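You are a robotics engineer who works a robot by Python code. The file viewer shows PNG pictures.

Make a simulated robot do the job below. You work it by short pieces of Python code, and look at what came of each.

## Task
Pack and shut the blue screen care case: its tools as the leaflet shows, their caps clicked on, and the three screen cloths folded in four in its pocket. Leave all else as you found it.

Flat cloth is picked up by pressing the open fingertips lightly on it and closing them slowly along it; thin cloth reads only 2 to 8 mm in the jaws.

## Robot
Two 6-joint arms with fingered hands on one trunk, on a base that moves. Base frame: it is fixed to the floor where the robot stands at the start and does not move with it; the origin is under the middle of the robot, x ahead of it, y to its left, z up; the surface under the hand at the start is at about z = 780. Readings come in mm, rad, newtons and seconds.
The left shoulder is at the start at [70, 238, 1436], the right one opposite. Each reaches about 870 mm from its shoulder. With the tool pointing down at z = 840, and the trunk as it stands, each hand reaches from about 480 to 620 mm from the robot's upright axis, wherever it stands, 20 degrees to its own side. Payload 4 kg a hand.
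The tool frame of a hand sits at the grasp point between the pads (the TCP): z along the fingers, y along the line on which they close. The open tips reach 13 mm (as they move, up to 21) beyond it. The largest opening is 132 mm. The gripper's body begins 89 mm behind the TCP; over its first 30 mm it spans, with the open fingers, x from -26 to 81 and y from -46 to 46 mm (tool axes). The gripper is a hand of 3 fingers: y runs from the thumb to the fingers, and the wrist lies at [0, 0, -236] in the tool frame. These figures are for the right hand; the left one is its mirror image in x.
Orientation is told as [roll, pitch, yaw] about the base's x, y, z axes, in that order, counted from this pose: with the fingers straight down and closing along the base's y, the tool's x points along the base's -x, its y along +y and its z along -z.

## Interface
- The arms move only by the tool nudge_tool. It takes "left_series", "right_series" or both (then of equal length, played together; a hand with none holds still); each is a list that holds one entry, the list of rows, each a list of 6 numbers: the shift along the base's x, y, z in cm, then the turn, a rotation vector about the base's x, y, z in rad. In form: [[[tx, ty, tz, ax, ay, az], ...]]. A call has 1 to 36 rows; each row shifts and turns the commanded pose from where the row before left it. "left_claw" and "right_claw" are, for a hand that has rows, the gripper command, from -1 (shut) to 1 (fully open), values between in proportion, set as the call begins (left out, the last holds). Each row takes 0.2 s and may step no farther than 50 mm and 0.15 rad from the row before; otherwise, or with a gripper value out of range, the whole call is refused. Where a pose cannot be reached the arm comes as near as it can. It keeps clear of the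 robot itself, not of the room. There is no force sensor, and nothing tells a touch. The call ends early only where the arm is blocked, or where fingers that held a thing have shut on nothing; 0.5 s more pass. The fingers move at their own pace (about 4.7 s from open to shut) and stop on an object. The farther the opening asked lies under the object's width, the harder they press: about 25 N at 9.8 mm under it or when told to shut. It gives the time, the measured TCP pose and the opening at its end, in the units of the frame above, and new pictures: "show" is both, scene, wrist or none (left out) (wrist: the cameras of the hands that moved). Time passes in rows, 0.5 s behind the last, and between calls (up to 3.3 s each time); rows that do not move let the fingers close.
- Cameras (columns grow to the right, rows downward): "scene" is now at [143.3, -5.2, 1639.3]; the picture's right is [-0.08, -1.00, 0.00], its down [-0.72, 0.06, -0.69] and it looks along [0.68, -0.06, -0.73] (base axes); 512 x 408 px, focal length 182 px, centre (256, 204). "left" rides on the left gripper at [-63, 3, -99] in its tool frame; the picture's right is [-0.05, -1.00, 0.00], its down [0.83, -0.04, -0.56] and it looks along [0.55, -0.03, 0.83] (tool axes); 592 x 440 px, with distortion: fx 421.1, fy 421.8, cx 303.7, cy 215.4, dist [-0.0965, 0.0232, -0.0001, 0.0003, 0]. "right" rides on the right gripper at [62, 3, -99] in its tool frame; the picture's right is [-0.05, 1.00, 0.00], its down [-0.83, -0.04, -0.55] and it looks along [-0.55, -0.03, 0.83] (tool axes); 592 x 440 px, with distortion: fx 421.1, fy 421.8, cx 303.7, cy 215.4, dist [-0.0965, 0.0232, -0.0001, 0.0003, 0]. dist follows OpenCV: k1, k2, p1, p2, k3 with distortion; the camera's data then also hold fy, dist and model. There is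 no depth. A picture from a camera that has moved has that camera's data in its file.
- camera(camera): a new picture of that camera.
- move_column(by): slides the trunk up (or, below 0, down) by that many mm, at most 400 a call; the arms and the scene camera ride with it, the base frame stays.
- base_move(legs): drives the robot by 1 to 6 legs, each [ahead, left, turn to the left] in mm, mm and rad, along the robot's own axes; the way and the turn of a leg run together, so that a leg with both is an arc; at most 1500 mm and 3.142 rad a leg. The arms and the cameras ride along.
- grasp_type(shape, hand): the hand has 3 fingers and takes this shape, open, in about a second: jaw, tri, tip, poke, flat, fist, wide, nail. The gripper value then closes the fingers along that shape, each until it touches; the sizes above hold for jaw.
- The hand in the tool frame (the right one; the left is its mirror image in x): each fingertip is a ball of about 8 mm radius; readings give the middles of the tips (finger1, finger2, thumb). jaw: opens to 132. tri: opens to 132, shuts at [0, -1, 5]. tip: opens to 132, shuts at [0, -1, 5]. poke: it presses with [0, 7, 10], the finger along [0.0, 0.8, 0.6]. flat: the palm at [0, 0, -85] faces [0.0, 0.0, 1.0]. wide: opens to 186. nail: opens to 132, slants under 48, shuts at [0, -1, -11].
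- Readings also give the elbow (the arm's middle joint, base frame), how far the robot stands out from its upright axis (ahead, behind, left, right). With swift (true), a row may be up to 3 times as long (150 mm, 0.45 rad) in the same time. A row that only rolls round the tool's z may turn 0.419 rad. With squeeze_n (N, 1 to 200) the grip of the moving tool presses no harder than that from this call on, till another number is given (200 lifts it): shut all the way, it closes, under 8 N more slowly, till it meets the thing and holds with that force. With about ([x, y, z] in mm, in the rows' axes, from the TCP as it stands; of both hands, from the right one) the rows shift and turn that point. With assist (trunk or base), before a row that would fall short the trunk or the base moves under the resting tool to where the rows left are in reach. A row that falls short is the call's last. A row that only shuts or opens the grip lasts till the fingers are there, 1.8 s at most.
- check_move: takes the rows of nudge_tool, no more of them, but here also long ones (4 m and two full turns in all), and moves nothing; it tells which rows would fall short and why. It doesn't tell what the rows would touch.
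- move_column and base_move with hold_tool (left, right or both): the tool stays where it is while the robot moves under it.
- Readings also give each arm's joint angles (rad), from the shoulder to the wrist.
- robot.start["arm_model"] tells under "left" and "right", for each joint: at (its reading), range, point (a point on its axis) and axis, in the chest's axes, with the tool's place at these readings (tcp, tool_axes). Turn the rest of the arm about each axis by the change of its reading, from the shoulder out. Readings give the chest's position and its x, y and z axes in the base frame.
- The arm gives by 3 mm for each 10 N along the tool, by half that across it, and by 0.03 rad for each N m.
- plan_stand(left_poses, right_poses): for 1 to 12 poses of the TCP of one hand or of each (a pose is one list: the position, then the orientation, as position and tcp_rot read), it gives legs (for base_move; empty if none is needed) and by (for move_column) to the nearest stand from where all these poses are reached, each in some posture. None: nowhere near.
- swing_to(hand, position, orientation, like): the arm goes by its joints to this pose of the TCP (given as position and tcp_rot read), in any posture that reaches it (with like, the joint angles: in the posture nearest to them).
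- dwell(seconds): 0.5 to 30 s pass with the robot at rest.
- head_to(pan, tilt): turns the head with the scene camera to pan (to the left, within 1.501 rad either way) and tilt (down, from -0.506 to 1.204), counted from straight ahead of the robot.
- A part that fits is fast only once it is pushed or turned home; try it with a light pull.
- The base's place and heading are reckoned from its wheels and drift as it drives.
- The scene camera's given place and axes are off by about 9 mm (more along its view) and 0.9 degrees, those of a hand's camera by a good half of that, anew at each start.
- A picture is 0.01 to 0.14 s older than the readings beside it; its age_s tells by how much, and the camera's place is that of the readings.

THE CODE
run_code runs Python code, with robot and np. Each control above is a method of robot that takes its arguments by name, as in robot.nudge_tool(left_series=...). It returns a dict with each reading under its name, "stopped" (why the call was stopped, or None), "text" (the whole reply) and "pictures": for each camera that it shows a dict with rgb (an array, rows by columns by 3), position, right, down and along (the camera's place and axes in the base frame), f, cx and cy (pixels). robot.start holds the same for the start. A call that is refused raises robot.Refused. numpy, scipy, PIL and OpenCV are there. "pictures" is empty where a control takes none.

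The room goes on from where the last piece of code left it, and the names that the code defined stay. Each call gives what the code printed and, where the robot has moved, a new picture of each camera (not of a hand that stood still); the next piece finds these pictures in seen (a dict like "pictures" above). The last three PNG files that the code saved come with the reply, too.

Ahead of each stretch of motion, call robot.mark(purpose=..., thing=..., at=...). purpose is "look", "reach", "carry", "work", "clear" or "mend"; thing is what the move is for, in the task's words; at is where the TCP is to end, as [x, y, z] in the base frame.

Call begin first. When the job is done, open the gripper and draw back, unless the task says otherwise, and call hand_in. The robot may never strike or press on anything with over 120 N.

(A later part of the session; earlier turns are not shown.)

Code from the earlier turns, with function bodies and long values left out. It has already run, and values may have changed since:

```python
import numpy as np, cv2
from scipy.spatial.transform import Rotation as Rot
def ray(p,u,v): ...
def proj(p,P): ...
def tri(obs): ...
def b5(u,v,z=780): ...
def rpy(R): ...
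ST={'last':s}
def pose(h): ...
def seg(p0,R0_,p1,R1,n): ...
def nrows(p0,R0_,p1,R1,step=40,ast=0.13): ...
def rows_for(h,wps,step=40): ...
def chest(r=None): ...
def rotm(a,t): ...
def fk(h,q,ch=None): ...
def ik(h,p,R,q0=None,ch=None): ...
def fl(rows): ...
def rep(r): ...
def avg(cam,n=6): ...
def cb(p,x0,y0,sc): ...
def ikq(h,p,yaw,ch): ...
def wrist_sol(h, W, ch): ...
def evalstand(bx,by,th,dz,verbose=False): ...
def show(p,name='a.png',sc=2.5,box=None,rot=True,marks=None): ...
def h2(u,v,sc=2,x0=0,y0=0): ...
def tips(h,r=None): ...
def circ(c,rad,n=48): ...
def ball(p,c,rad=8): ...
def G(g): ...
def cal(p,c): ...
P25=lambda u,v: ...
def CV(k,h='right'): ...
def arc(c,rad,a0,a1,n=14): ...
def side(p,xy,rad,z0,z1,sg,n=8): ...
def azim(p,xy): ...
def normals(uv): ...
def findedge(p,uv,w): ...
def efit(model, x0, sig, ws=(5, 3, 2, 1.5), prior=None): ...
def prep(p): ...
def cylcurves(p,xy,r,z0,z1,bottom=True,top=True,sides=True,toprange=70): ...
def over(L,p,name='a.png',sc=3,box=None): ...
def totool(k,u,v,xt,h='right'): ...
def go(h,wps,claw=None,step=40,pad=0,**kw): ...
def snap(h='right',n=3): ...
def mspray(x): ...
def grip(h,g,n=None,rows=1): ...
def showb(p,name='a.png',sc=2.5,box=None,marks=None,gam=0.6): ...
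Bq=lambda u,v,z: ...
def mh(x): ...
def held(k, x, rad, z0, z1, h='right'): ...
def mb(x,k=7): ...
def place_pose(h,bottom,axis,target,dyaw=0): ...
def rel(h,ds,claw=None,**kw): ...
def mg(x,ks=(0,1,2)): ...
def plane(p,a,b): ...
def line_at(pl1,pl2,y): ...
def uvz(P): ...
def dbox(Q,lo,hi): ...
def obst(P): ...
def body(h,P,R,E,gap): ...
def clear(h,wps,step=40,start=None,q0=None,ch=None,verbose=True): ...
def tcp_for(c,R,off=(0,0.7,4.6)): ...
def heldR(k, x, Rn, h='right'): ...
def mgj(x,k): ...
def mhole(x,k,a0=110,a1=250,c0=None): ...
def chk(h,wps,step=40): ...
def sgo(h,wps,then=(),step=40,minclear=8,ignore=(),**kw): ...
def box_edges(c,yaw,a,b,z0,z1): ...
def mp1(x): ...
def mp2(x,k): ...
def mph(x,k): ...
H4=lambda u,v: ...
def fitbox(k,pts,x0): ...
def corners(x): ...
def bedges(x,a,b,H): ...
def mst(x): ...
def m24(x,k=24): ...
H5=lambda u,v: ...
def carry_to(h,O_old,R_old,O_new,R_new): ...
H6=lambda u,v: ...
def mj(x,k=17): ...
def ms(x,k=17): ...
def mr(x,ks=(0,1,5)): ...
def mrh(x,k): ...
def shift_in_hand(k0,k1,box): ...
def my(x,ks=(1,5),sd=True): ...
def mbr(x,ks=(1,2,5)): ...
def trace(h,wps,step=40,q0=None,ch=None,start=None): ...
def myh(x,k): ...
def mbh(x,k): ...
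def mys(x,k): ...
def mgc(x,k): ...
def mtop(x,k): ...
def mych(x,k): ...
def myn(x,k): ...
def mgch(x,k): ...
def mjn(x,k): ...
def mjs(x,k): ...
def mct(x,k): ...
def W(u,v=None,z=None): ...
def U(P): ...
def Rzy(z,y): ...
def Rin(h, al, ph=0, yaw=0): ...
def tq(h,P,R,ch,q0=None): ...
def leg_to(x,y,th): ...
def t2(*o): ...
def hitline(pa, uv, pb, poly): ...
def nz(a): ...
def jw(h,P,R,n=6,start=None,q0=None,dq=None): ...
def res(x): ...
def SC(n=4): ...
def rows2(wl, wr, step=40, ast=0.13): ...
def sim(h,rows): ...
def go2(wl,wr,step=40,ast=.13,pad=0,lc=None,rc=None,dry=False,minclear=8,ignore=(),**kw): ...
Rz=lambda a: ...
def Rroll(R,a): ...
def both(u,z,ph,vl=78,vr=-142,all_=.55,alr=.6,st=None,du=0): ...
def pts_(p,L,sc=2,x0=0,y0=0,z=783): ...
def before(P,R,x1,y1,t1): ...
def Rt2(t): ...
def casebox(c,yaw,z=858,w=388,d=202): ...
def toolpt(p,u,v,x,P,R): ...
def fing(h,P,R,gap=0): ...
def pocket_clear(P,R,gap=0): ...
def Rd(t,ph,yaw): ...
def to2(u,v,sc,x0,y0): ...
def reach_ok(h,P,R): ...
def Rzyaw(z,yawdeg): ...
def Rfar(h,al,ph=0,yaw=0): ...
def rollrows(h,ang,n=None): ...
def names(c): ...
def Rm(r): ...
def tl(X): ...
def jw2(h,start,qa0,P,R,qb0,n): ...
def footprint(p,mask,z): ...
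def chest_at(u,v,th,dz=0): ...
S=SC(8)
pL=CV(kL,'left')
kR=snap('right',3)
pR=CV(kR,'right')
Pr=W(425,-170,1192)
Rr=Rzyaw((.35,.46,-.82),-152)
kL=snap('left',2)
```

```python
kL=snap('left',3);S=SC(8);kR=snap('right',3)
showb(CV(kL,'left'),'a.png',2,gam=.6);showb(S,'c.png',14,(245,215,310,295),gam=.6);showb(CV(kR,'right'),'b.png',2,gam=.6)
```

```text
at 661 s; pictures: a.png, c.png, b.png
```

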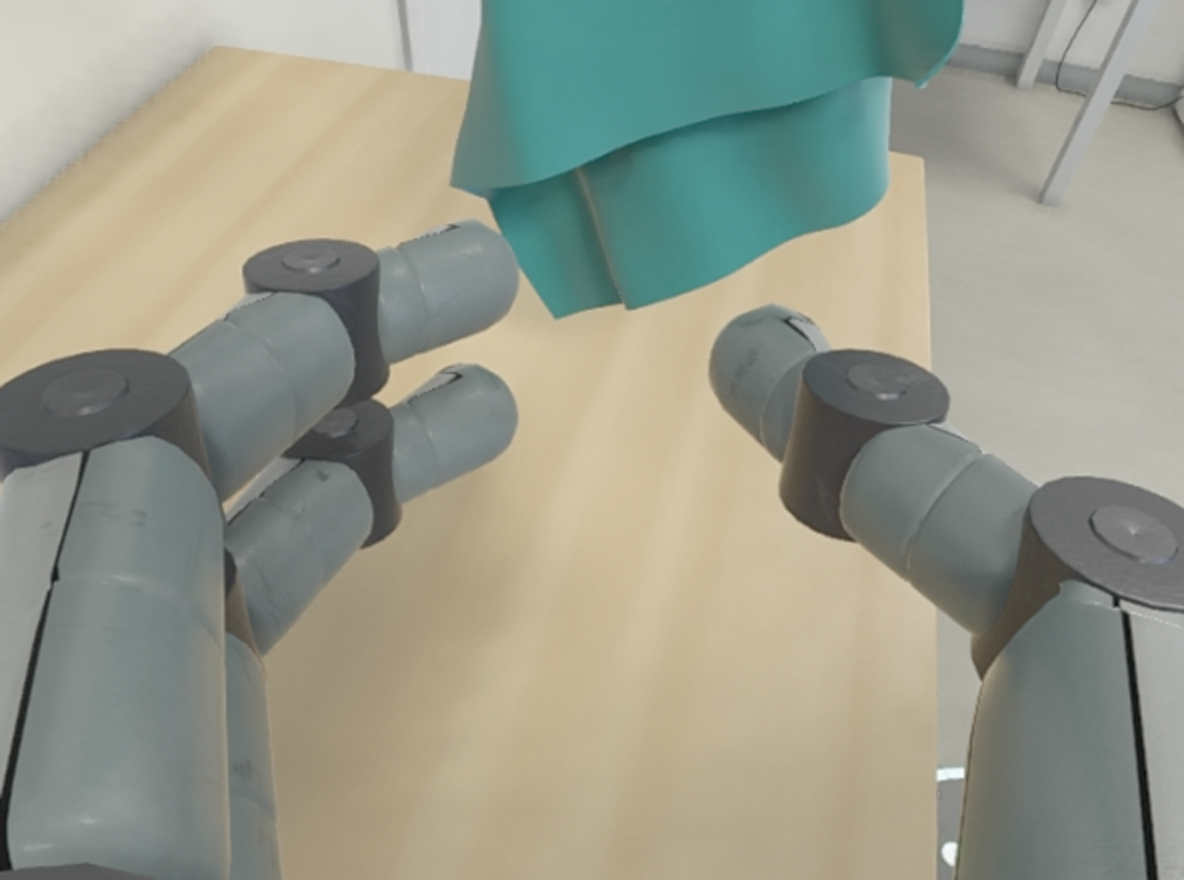

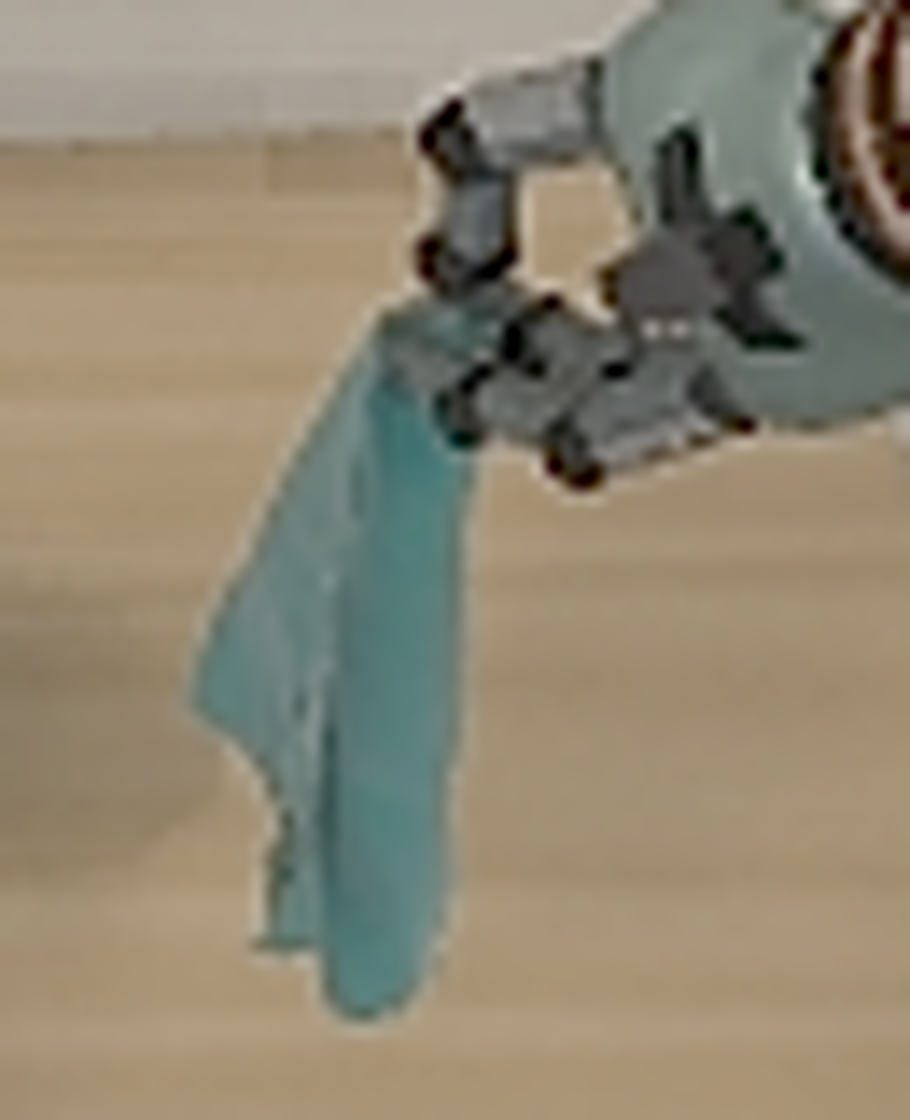

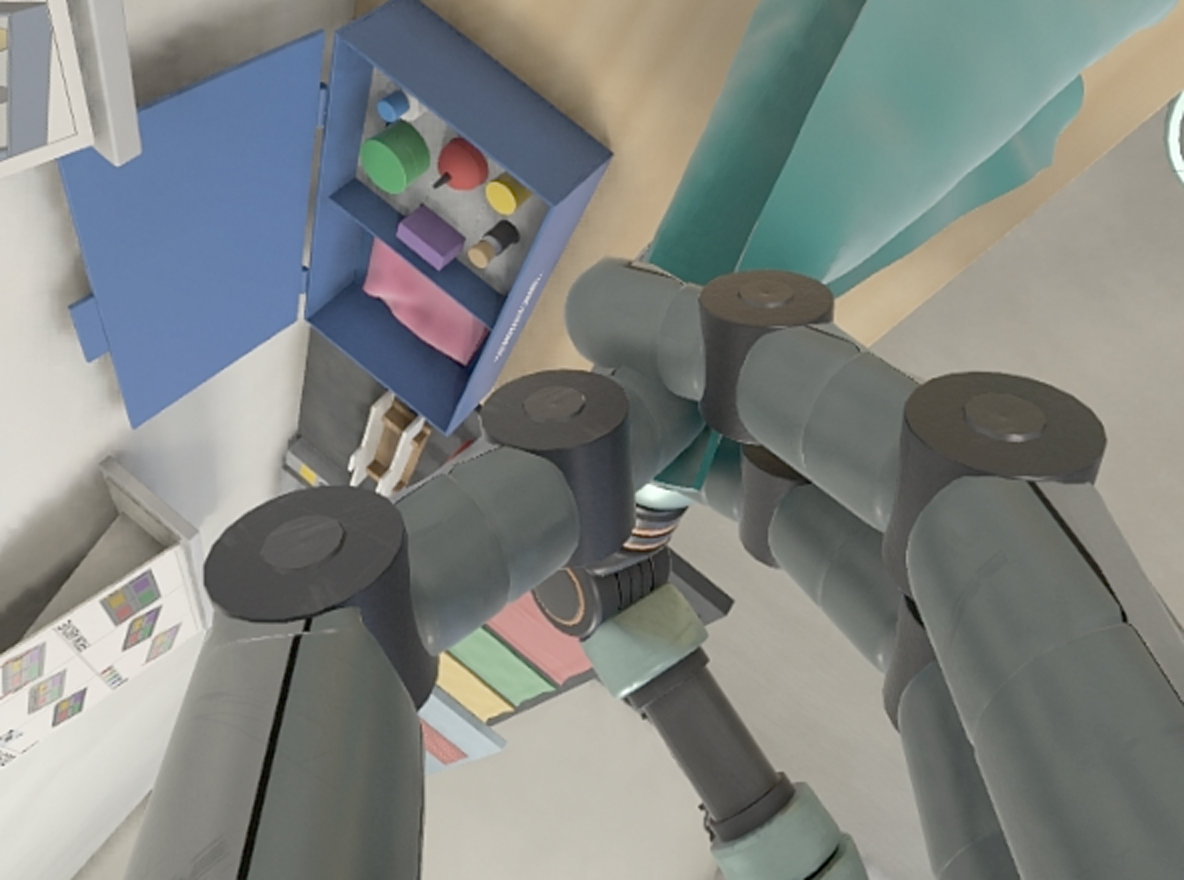

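```python
pL=CV(kL,'left');pR=CV(kR,'right')
print('C',t2((kL,920,88),(S,*to2(255,945,14,245,215))))
print('lobe',t2((kL,452,185),(S,*to2(190,700,14,245,215))))
poly=[to2(*p,14,245,215) for p in [(190,700),(240,750),(280,810),(270,880),(268,925),(255,945)]]
for uv in [(600,160),(750,112),(830,90),(885,76)]: print(hitline(pL,uv,S,poly))
poly=[to2(*p,14,245,215) for p in [(255,945),(315,948),(322,900),(328,750)]]
for uv in [(945,60),(962,20)]: print('side',hitline(pL,uv,S,poly))
polyR=[(1083,76),(1080,115),(1055,140),(1052,165),(950,222),(835,292)]
for uv in [(920,88),(945,60),(962,20)]: print('R',hitline(pL,uv,pR,polyR))
showb(pL,'a.png',8,(400,0,510,70),gam=.6)
```

```text
C (array([ 370.2, -122.9,  958.5]), [1.7, 1.7])
lobe (array([ 479.5, -114. ,  910.6]), [9.2, 9.2])
(array([ 447.7, -127.1,  921. ]), np.float64(0.0))
(array([ 408.3, -134. ,  938.6]), np.float64(0.1))
(array([ 389.1, -129.8,  950.2]), np.float64(0.0))
(array([ 376.9, -127.5,  957.1]), np.float64(0.1))
side (array([ 365.3, -121.3,  966.1]), np.float64(2.1))
side (array([ 364.4, -121.8,  975.6]), np.float64(0.6))
R (array([378.5, -70.1, 981.9]), np.float64(0.0))
R (array([ 369.4, -101.6,  974.4]), np.float64(0.0))
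R (array([ 363.9, -124.6,  974.6]), np.float64(0.6))
at 661 s; pictures: a.png
```

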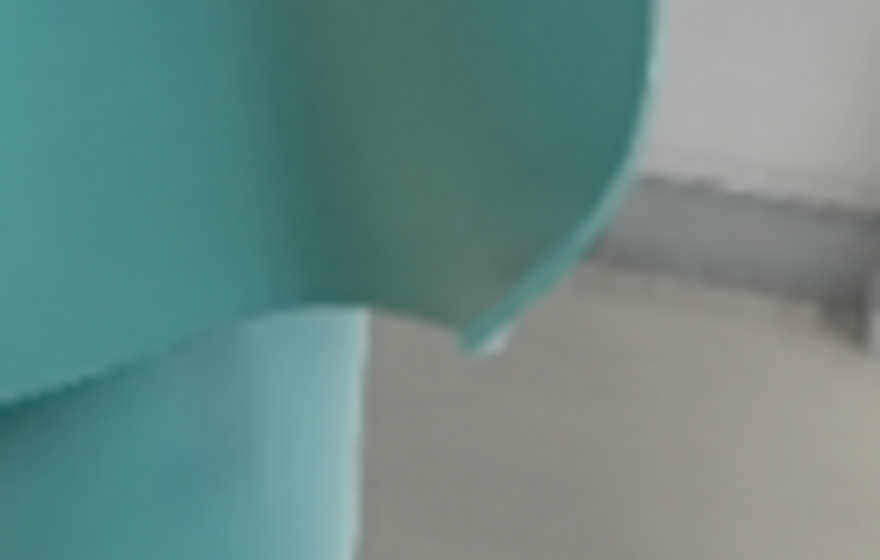

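```python
print(t2((kL,920,88),(kR,1052,165)), t2((kL,920,88),(kR,1055,140)))
for yaw in (.2,.3,.4,.5):
    R=Rin('left',1.4,0,yaw);P=W(369,-133,966)-4.5*R[:,2]
    print(yaw,tq('left',P,R,chest(),ST['last']['left_joint angles']),reach_ok('left',P,R))
```

```text
(array([ 365.3, -118.8,  960.4]), [4.2, 4.2]) (array([ 367.4, -124.2,  957.3]), [1.0, 1.0])
0.2 ([0.0, -0.16, 1.1, 1.36, -1.24, -0.43], np.float64(0.0)) True
0.3 ([-0.07, -0.18, 1.17, 1.38, -1.16, -0.43], np.float64(0.0)) False
0.4 ([-0.14, -0.2, 1.23, 1.4, -1.07, -0.44], np.float64(0.0)) False
0.5 ([-0.2, -0.24, 1.28, 1.43, -0.98, -0.46], np.float64(0.0)) False
at 661 s; pictures: scene
```

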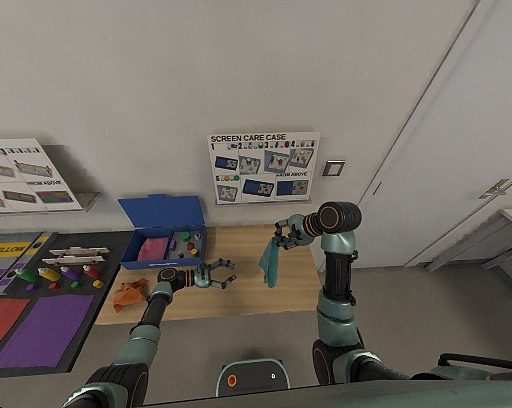

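```python
for du,dv in [(70,5),(90,10),(110,15)]:
  Pr=W(425+du,-170+dv,1192)
  for a in (-152,-162):
    Rr=Rzyaw((.35,.46,-.82),a);print(du,dv,a,tq('right',Pr,Rr,chest(),ST['last']['right_joint angles']),reach_ok('right',Pr,Rr))
  for yaw in (.3,.4,.5):
    R=Rin('left',1.45,0,yaw);P=W(369+du,-133+dv,966)-4.5*R[:,2]
    print('   ',yaw,tq('left',P,R,chest(),ST['last']['left_joint angles']),reach_ok('left',P,R))
```

```text
70 5 -152 ([0.34, -0.11, 1.95, 0.39, -1.87, 2.79], np.float64(0.0)) True
70 5 -162 ([0.34, -0.11, 1.95, 0.39, -1.87, 2.95], np.float64(0.0)) True
    0.3 ([0.21, -0.14, 0.81, 1.53, -1.16, -0.55], np.float64(0.0)) True
    0.4 ([0.12, -0.16, 0.91, 1.55, -1.07, -0.54], np.float64(0.0)) True
    0.5 ([0.05, -0.19, 1.0, 1.58, -0.98, -0.55], np.float64(0.0)) False
90 10 -152 ([0.39, -0.12, 1.87, 0.37, -1.85, 2.78], np.float64(0.0)) True
90 10 -162 ([0.39, -0.12, 1.87, 0.37, -1.85, 2.94], np.float64(0.0)) True
    0.3 ([0.3, -0.12, 0.68, 1.56, -1.16, -0.59], np.float64(0.0)) True
    0.4 ([0.2, -0.14, 0.82, 1.58, -1.07, -0.56], np.float64(0.0)) True
    0.5 ([0.12, -0.17, 0.91, 1.61, -0.98, -0.56], np.float64(0.0)) True
110 15 -152 ([0.45, -0.13, 1.79, 0.36, -1.81, 2.77], np.float64(0.0)) True
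110 15 -162 ([0.45, -0.13, 1.79, 0.36, -1.81, 2.93], np.float64(0.0)) True
    0.3 ([0.41, -0.11, 0.5, 1.61, -1.16, -0.66], np.float64(0.0)) True
    0.4 ([0.29, -0.13, 0.69, 1.62, -1.07, -0.6], np.float64(0.0)) True
    0.5 ([0.2, -0.15, 0.82, 1.64, -0.98, -0.58], np.float64(0.0)) True
at 661 s; pictures: scene
```

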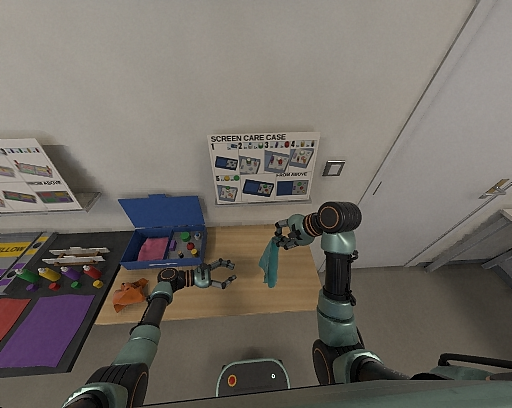

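```python
Pr=W(505,-160,1192);Rr=Rzyaw((.35,.46,-.82),-158)
Rq=Rin('left',1.42,0,.42);Pq=W(449,-123,966)-4.5*Rq[:,2]
robot.mark(purpose='reach',thing='teal screen cloth second corner',at=Pq.tolist())
r=go2([(Pq-55*Rq[:,2],Rq)],[(Pr,Rr)],step=9,pad=3,lc=G(24))
kL=snap('left',2);showb(CV(kL,'left'),'a.png',2,gam=.6)
```

```text
left rows 13 err 0.0 q [0.01, -0.07, 1.12, 1.55, -1.09, -0.41] q1min -0.07 {}
right rows 13 err 0.0 q [0.37, -0.12, 1.91, 0.37, -1.86, 2.87] q1min -0.14 {}
hands apart 233 
left [417.8, -103.0, 974.4] [0.01, -1.415, -1.244] gap 25.3 | right [490.8, -200.2, 1192.0] [-0.565, -0.255, 2.035] gap 0.0 | t 663.3 stopped None
at 665 s; pictures: scene, right, left, a.png
```

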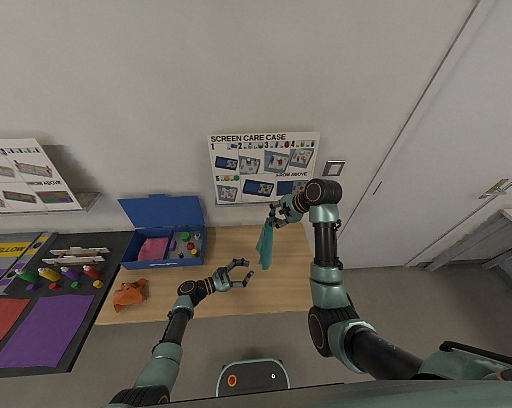

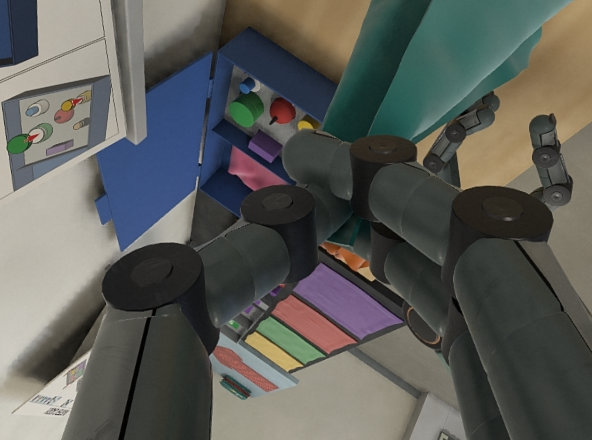

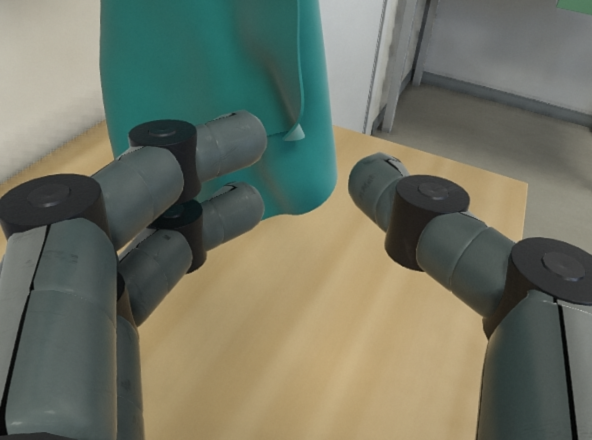

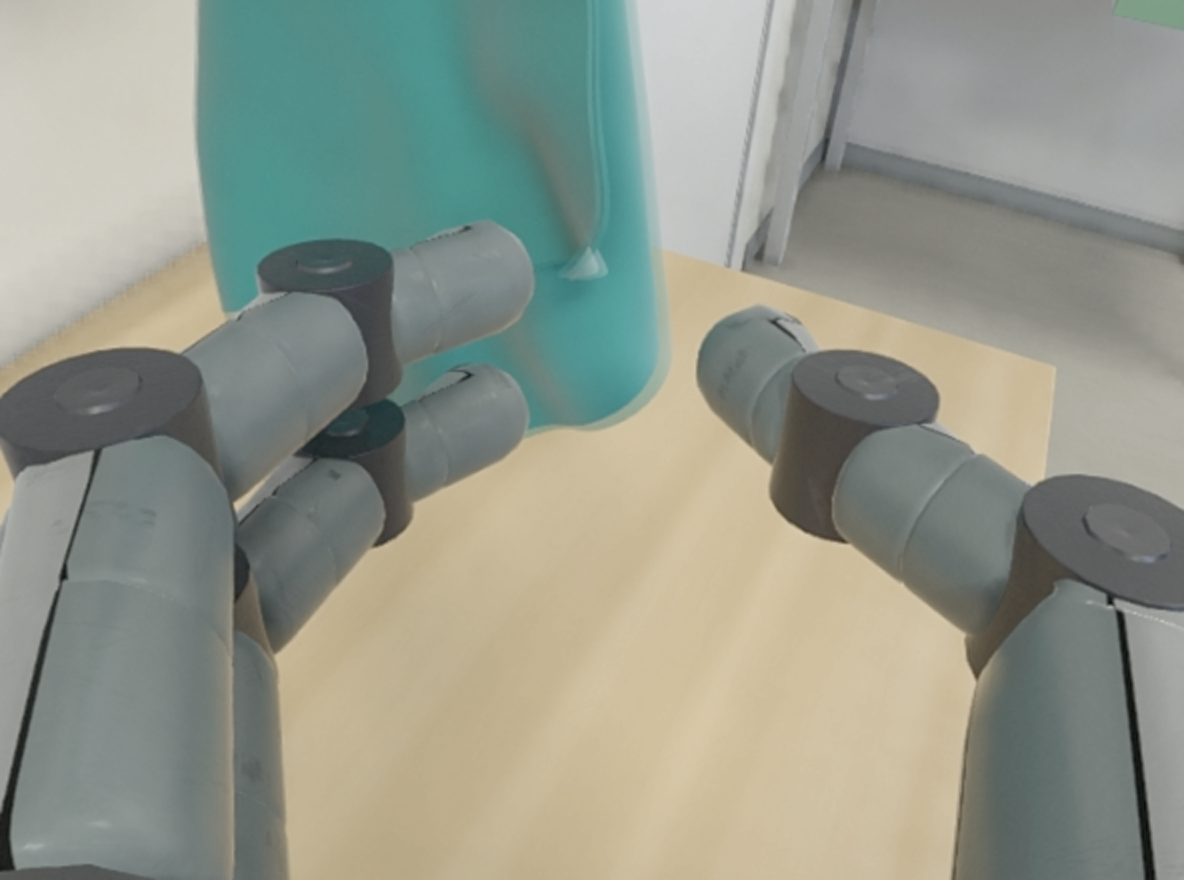

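```python
kL=snap('left',3);S=SC(8);kR=snap('right',3)
showb(CV(kL,'left'),'a.png',5,(200,0,380,220),gam=.6);showb(S,'c.png',16,(235,215,285,295),gam=.6);showb(CV(kR,'right'),'b.png',5,(400,0,592,180),gam=.6)
```

```text
at 666 s; pictures: a.png, c.png, b.png
```

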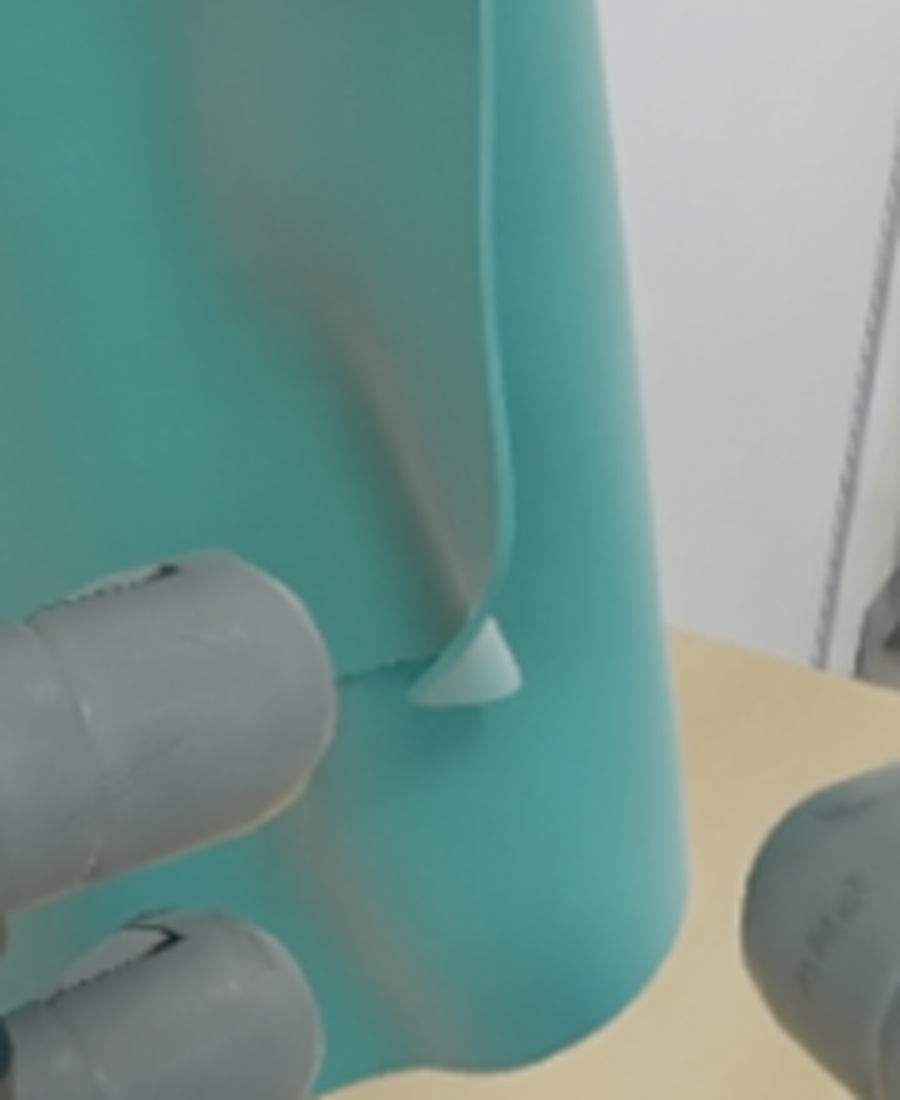

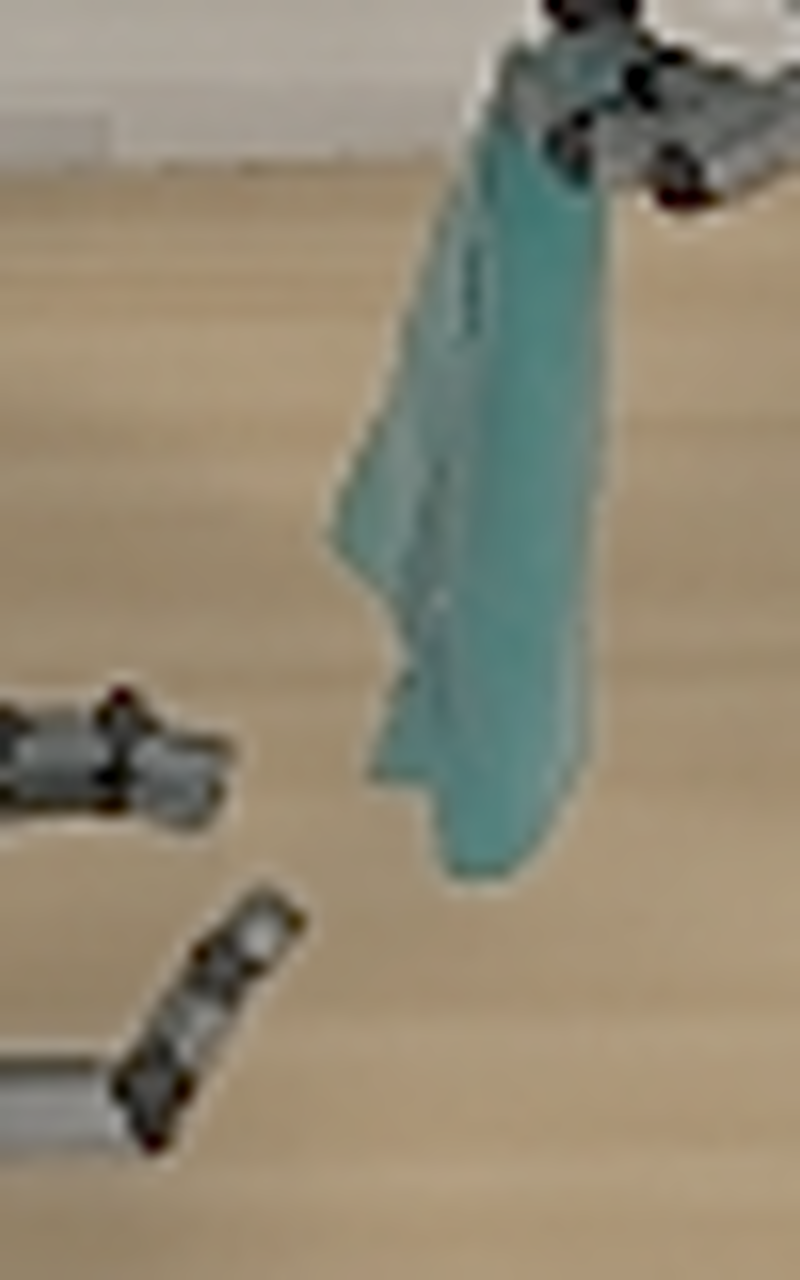

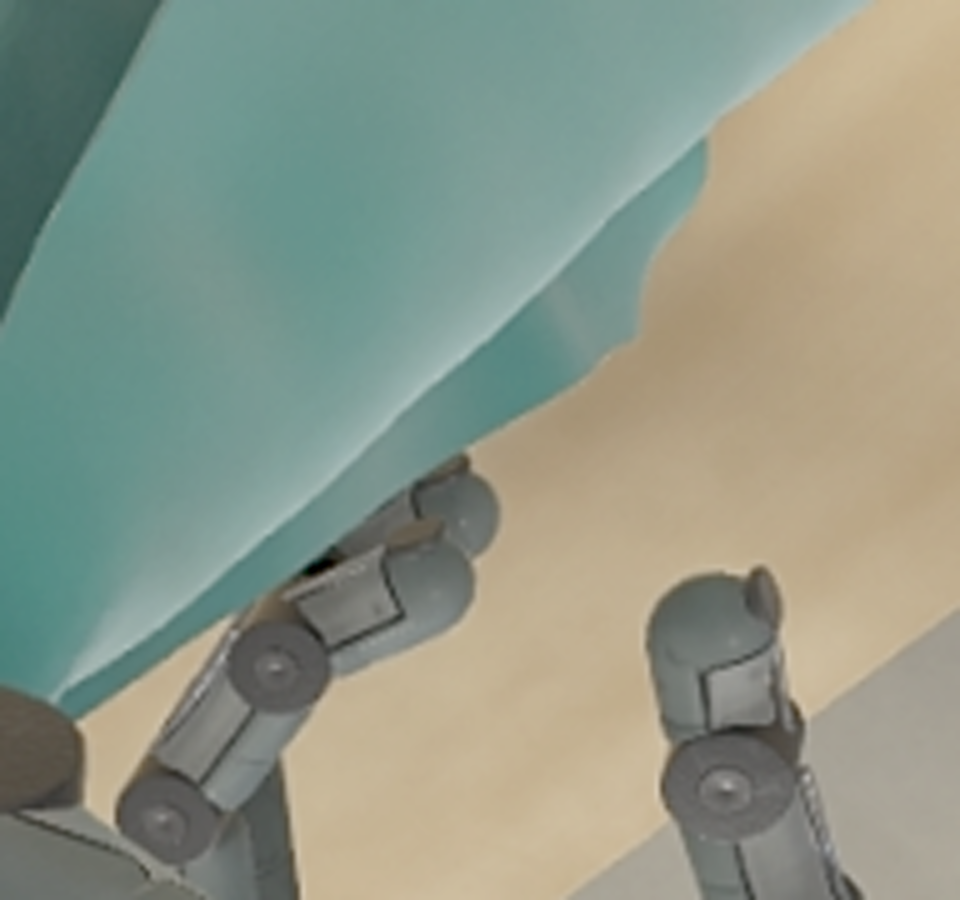

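```python
pL=CV(kL,'left');pR=CV(kR,'right');Pq,Rq=pose('left')
c=to2(410,695,5,200,0)
C1,e=t2((kL,*c),(kR,*to2(636,335,5,400,0)));print(C1,e,tl(C1))
C2,e=t2((kL,*c),(S,*to2(368,780,16,235,215)));print(C2,e,tl(C2))
polyR=[to2(*p,5,400,0) for p in [(636,338),(610,355),(580,380),(470,445),(350,530),(230,615),(80,718)]]
for uv in [(490,600),(505,500),(487,300),(485,100)]:
    X,e=hitline(pL,to2(*uv,5,200,0),pR,polyR);print('side',X,e,tl(X))
polyR=[to2(*p,5,400,0) for p in [(636,335),(645,275),(665,235),(700,195),(708,150)]]
for uv in [(470,705),(522,685),(430,660)]:
    X,e=hitline(pL,to2(*uv,5,200,0),pR,polyR);print('hem',X,e,tl(X))
polyR=[to2(*p,5,400,0) for p in [(870,0),(710,130),(600,220),(400,410)]]
for uv in [(660,600),(640,400)]:
    X,e=hitline(pL,to2(*uv,5,200,0),pR,polyR);print('tube',X,e,tl(X))
```

```text
[ 446.6 -104.2  964.3] [3.0, 3.0] [ 3.6  5.6 42.2]
[ 452.5 -110.   959.3] [0.4, 0.4] [ 7.3  8.6 50.6]
side [ 445.3 -107.9  971. ] 0.4 [-3.5  2.9 44. ]
side [ 446.  -111.6  977.2] 0.7 [-10.2   2.1  46.7]
side [ 449.6 -115.1  990.4] 0.2 [-23.9   4.   49.2]
side [ 452.4 -119.6 1002.7] 0.2 [-36.9   4.7  52.5]
hem [ 447.9 -110.7  959.5] 0.3 [ 7.3  4.2 49.4]
hem [ 448.3 -122.1  954.9] 2.2 [10.2 -0.1 60.5]
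hem [ 451.7 -111.2  962.2] 10.4 [ 4.4  7.4 50.9]
tube [ 446.6 -151.2  948.8] 6.5 [ 12.2 -13.5  87.1]
tube [ 451.9 -155.3  966.1] 0.1 [ -5.8 -10.3  90.2]
at 666 s; pictures: none, as the robot has not moved
```

```python
Pg=Pq+Rq@np.array([-4,2,53.])
r=go2([(Pg,Rq)],[None],step=14)
r=robot.nudge_tool(left_series=[[[0]*6]*6],left_claw=-1.,squeeze_n=25);rep(r);print(r['left_fingertips'])
kL=snap('left',2);showb(CV(kL,'left'),'a.png',2,gam=.6)
kR=snap('right',2);showb(CV(kR,'right'),'b.png',5,(400,0,592,180),gam=.6)
```

```text
left rows 4 err 0.0 q [0.12, -0.15, 0.97, 1.5, -1.04, -0.47] q1min -0.15 {}
right rows 4 err 0.0 q [0.37, -0.12, 1.91, 0.37, -1.86, 2.87] q1min -0.12 {}
hands apart 196 
left [437.0, -151.6, 969.9] [0.012, -1.415, -1.246] gap 25.3 | right [490.0, -199.5, 1192.1] [-0.567, -0.255, 2.035] gap 0.0 | t 667.8 stopped None
left [437.1, -151.6, 970.0] [0.012, -1.415, -1.246] gap 0.0 | right [490.0, -199.4, 1191.8] [-0.566, -0.255, 2.035] gap 0.0 | t 670.7 stopped None
[[-12.7, 2.9, 5.6], [11.9, -1.7, 4.4], [-0.8, -4.2, 2.3]]
at 671 s; pictures: scene, left, a.png, b.png
```

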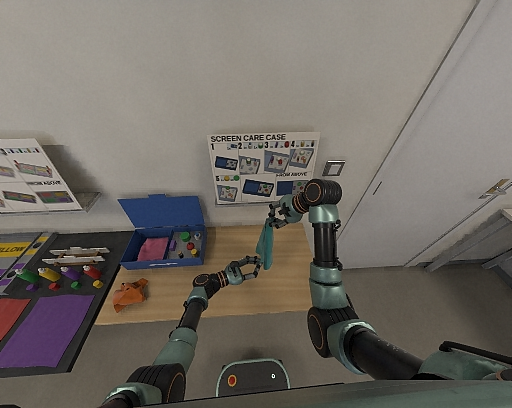

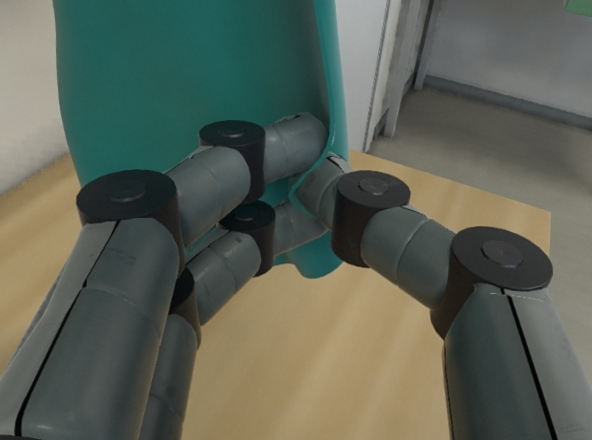

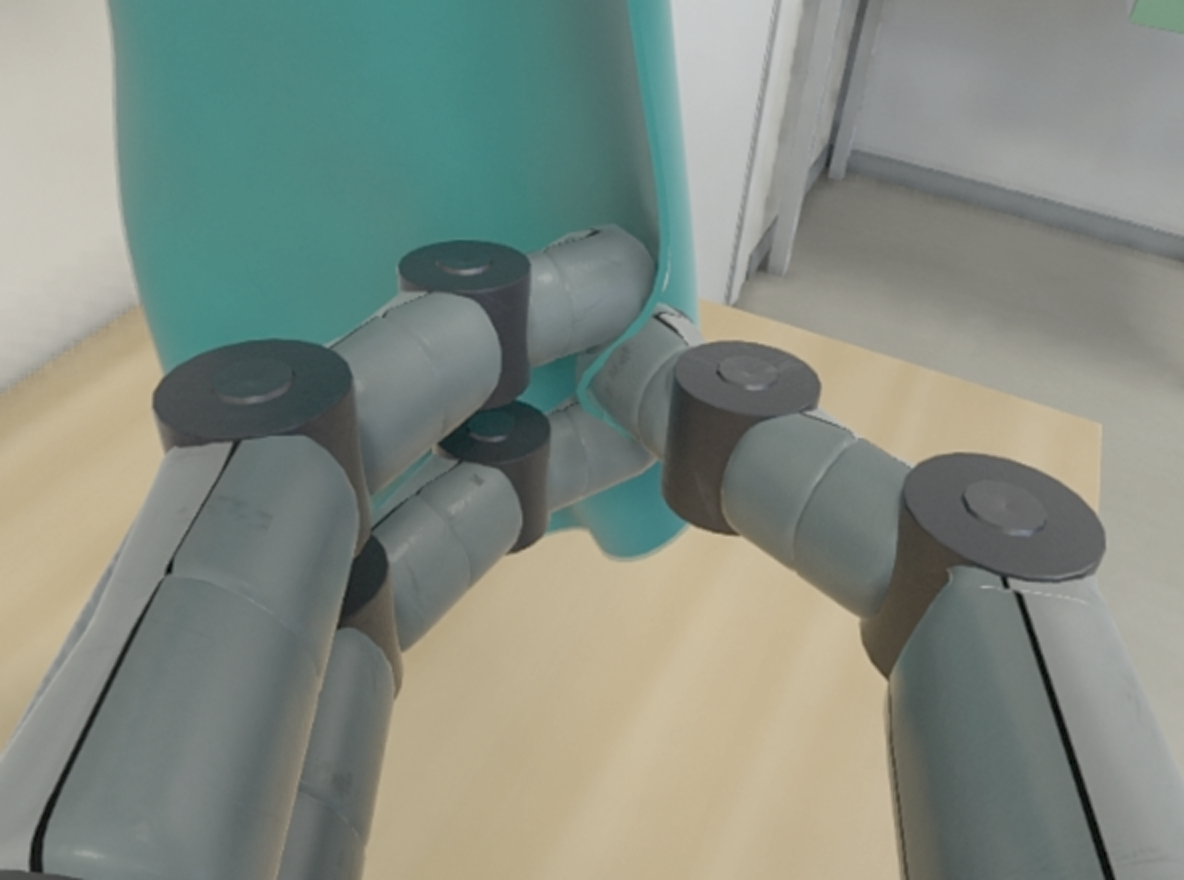

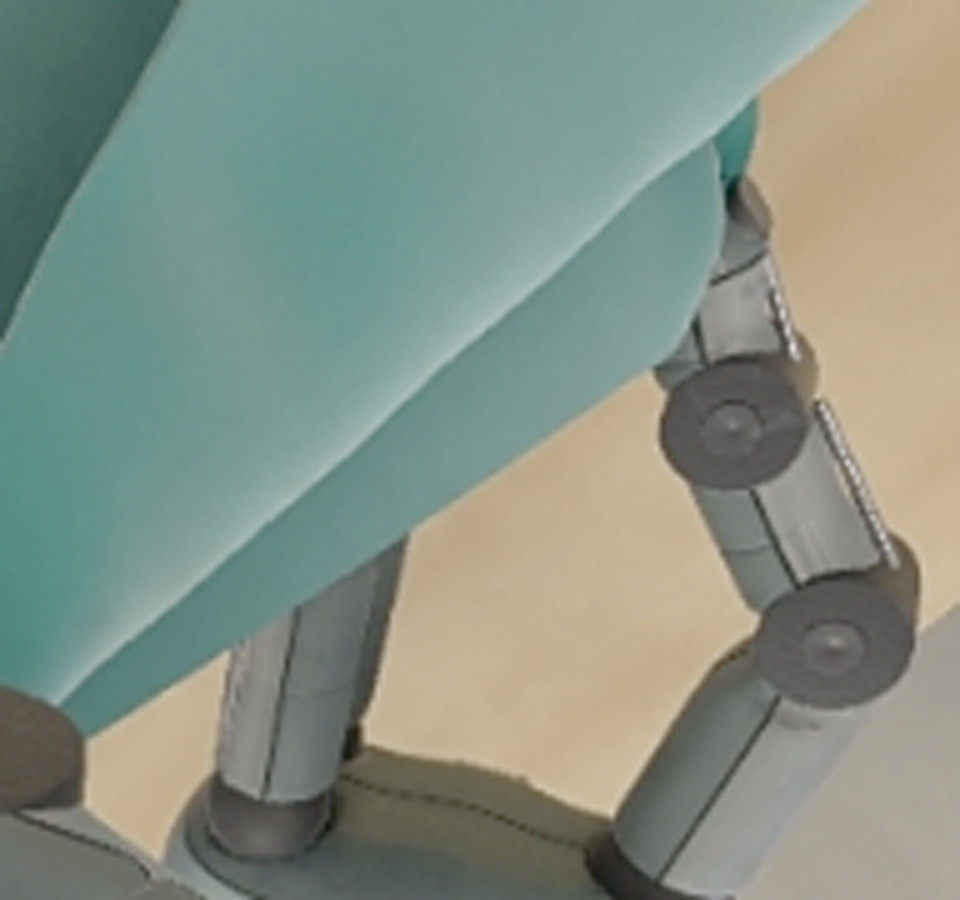

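```python
def RF(al,ph,off): return Rfar('right',al,ph)@Rot.from_euler('z',off).as_matrix()
def bothF(u,z,ph,vl=70,vr=-175,all_=.55,alr=.55,off=0,st=None,du=0):
    a=(W(u+du,vl,z),Rin('left',all_,ph));b=(W(u,vr,z),RF(alr,ph,off))
    if st:a+=(st,)
    return a,b
qR=ST['last']['right_joint angles'];qL=ST['last']['left_joint angles']
bu,bv,_=U([*ST['last']['robot x, y, heading'][:2],0]);print(bu,bv)
for (u,z,ph,dz) in [(272,1112,.28,0),(274,985,.3,-75),(330,940,.25,-75),(400,900,.2,-75),(470,866,.25,-75),(535,845,.38,-75),(575,836,.5,-75),(530,876,.4,-75),(448,892,.35,-75),(411,852,.55,-75),(378,807,.8,-75)]:
    ch=chest_at(bu,bv,-.085,dz);a,b=bothF(u,z,ph,off=.3)
    print(u,z,tq('left',*a,ch,[.2,0,0,1.5,.8,-1.3,0]),tq('right',*b,ch,[.2,0,0,1.5,.8,-1.3,2.7]))
```

```text
-50.97050822797224 -56.810362531691474
272 1112 ([-0.41, 0.18, 2.47, 0.69, -1.66, 0.23], np.float64(0.0)) ([-0.51, -0.4, 2.51, 0.18, -1.76, 3.0], np.float64(47.4))
274 985 ([-0.48, 0.14, 2.33, 0.65, -1.5, 0.08], np.float64(0.0)) ([-0.58, -0.4, 2.4, 0.18, -1.57, 3.0], np.float64(42.4))
330 940 ([-0.27, 0.09, 2.05, 0.63, -1.51, 0.02], np.float64(0.0)) ([-0.41, -0.4, 2.18, 0.07, -1.51, 3.0], np.float64(63.7))
400 900 ([-0.03, 0.06, 1.71, 0.61, -1.48, -0.04], np.float64(0.0)) ([-0.02, 0.09, 1.53, 0.83, -1.34, 3.0], np.float64(67.1))
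470 866 ([0.17, 0.04, 1.36, 0.61, -1.33, -0.16], np.float64(0.0)) ([0.22, 0.06, 1.18, 0.78, -1.26, 3.0], np.float64(42.8))
535 845 ([0.33, 0.04, 1.04, 0.67, -1.1, -0.34], np.float64(0.0)) ([0.37, 0.02, 0.96, 0.72, -1.07, 3.0], np.float64(13.8))
575 836 ([0.44, 0.03, 0.82, 0.76, -0.92, -0.52], np.float64(0.0)) ([0.45, -0.0, 0.8, 0.73, -0.9, 2.93], np.float64(0.0))
530 876 ([0.28, 0.04, 1.22, 0.65, -1.18, -0.27], np.float64(0.0)) ([0.32, 0.03, 1.11, 0.74, -1.13, 3.0], np.float64(23.8))
448 892 ([0.03, 0.05, 1.59, 0.62, -1.31, -0.15], np.float64(0.0)) ([0.05, 0.06, 1.46, 0.79, -1.22, 3.0], np.float64(43.8))
411 852 ([-0.18, 0.05, 1.62, 0.72, -1.0, -0.39], np.float64(0.0)) ([-0.17, 0.01, 1.6, 0.7, -1.0, 3.0], np.float64(5.1))
378 807 ([-0.3, 0.04, 1.47, 1.09, -0.65, -0.94], np.float64(0.0)) ([-0.3, -0.0, 1.47, 1.04, -0.65, 2.5], np.float64(0.0))
at 671 s; pictures: none, as the robot has not moved
```

```python
VL,VR=68,-177
a,b=bothF(274,1112,.28,VL,VR,off=-.4)
print(tq('left',*a,chest(),qL),tq('right',*b,chest(),qR))
n=16
wl=jw('left',*a,n);wr=jw('right',*b,n)
for x,y in zip(wl,wr): print(U(x[0]).round(),U(y[0]).round(),round(np.linalg.norm(x[0]-y[0])))
go2(wl,wr,step=45,ast=.15,dry=True)
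```

```text
([-0.4, 0.15, 2.46, 0.67, -1.68, 0.21], np.float64(0.0)) ([-0.39, 0.02, 2.46, 0.58, -1.75, 2.87], np.float64(0.0))
[ 441. -105.  979.] [ 492. -162. 1182.] 217
[434. -94. 987.] [ 479. -164. 1172.] 203
[425. -83. 995.] [ 466. -167. 1163.] 192
[ 415.  -72. 1002.] [ 453. -169. 1155.] 184
[ 405.  -61. 1009.] [ 439. -171. 1147.] 179
[ 394.  -50. 1017.] [ 425. -172. 1140.] 177
[ 383.  -39. 1024.] [ 410. -174. 1134.] 177
[ 371.  -27. 1031.] [ 396. -175. 1129.] 179
[ 359.  -16. 1038.] [ 381. -176. 1124.] 183
[ 347.   -4. 1046.] [ 366. -177. 1120.] 189
[ 335.    8. 1055.] [ 351. -178. 1117.] 196
[ 323.   20. 1064.] [ 335. -178. 1115.] 205
[ 311.   32. 1075.] [ 320. -178. 1113.] 214
[ 299.   44. 1086.] [ 305. -178. 1112.] 224
[ 286.   56. 1099.] [ 289. -178. 1112.] 234
[ 274.   68. 1112.] [ 274. -177. 1112.] 245
left rows 16 err 0.0 q [-0.4, 0.15, 2.46, 0.67, -1.68, 0.21] q1min -0.13 {}
right rows 16 err 0.0 q [-0.39, 0.02, 2.46, 0.58, -1.75, 2.87] q1min -0.12 {}
hands apart 189
at 671 s; pictures: scene
```

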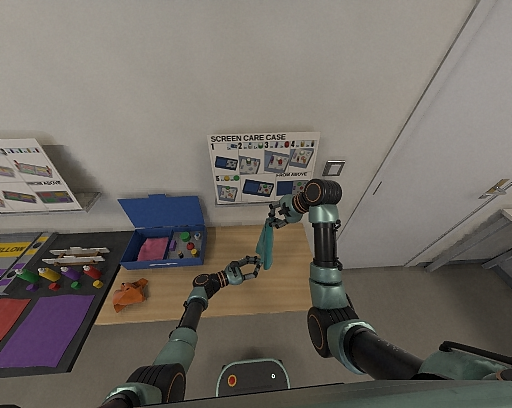

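```python
wl=[(p+np.array([0,0,28*np.sin(np.pi*(i+1)/n)]),R) for i,(p,R) in enumerate(wl)]
robot.mark(purpose='work',thing='teal screen cloth (spread)',at=a[0].tolist())
r=go2(wl,wr,step=45,ast=.15,pad=2)
S=SC(4);showb(S,'c.png',7,(170,220,340,350),gam=.7)
```

```text
left rows 18 err 0.0 q [-0.4, 0.15, 2.46, 0.67, -1.68, 0.21] q1min -0.13 {}
right rows 18 err 0.0 q [-0.39, 0.02, 2.46, 0.58, -1.75, 2.87] q1min -0.12 {}
hands apart 182 
left [278.8, 46.2, 1112.0] [0.328, -0.532, -1.815] gap 0.0 | right [258.9, -197.9, 1112.7] [-0.503, -0.365, 2.063] gap 0.0 | t 675.3 stopped None
at 678 s; pictures: scene, right, left, c.png
```

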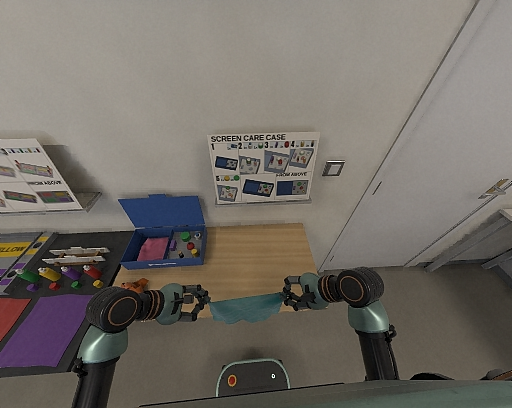

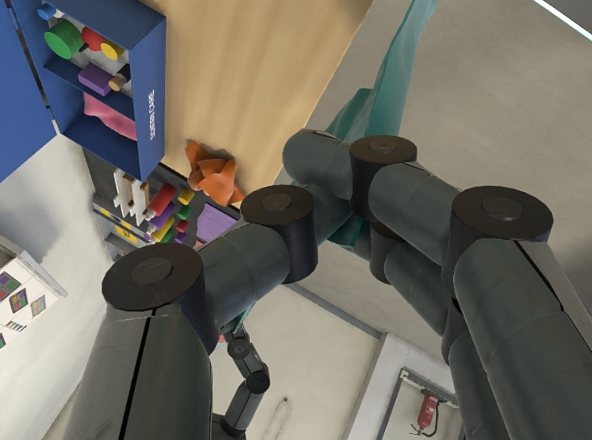

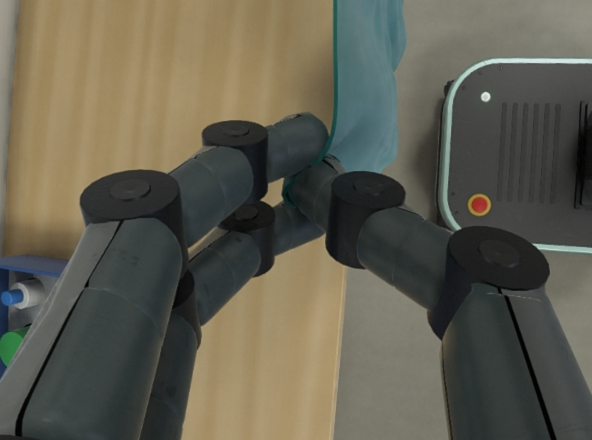

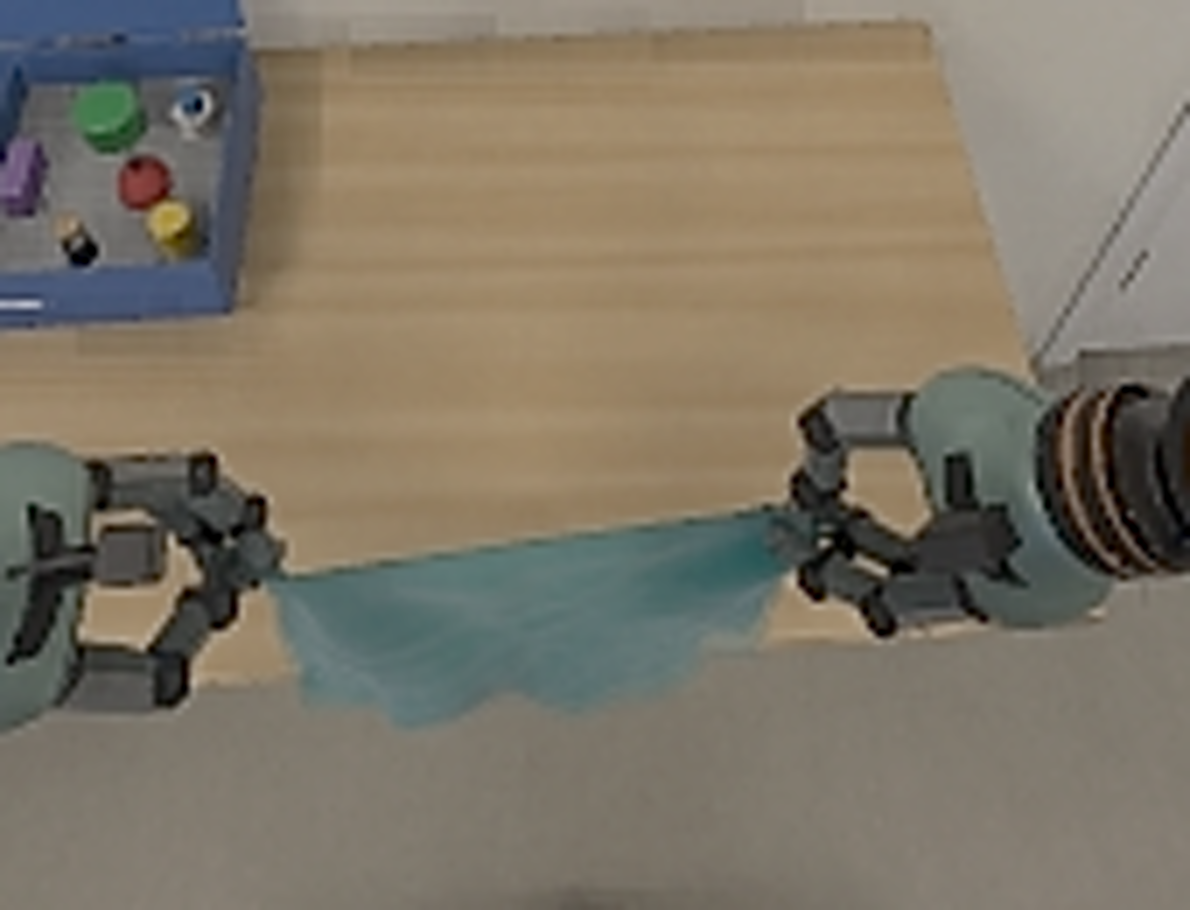

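```python
robot.mark(purpose='work',thing='teal screen cloth (lay flat)',at=W(575,66,836).tolist())
r=robot.move_column(by=-75);rep(r)
LAY=[(274,985,.3,-.3),(330,940,.25,-.23),(400,900,.2,-.17),(470,866,.25,-.05),(535,845,.38,0),(575,836,.5,0)]
Wp=[bothF(u,z,ph,66,-175,off=o,st=22) for u,z,ph,o in LAY]
r=go2([w[0] for w in Wp],[w[1] for w in Wp],pad=1)
S=SC(6);showb(S,'c.png',8,(180,215,330,335),gam=.7)
```

```text
left [278.3, 46.3, 1037.6] [0.328, -0.532, -1.817] gap 0.0 | right [259.3, -197.8, 1038.6] [-0.503, -0.363, 2.063] gap 0.0 | t 679.9 stopped None
left rows 22 err 0.0 q [0.45, 0.02, 0.8, 0.76, -0.91, -0.52] q1min 0.02 {}
right rows 22 err 0.0 q [0.46, -0.0, 0.79, 0.73, -0.9, 2.63] q1min -0.0 {}
hands apart 237 
left [577.3, 19.4, 835.0] [0.562, -0.475, -1.937] gap 0.0 | right [558.4, -221.1, 834.9] [-0.567, -0.473, 1.773] gap 0.0 | t 685.3 stopped None
at 685 s; pictures: scene, right, left, c.png
```

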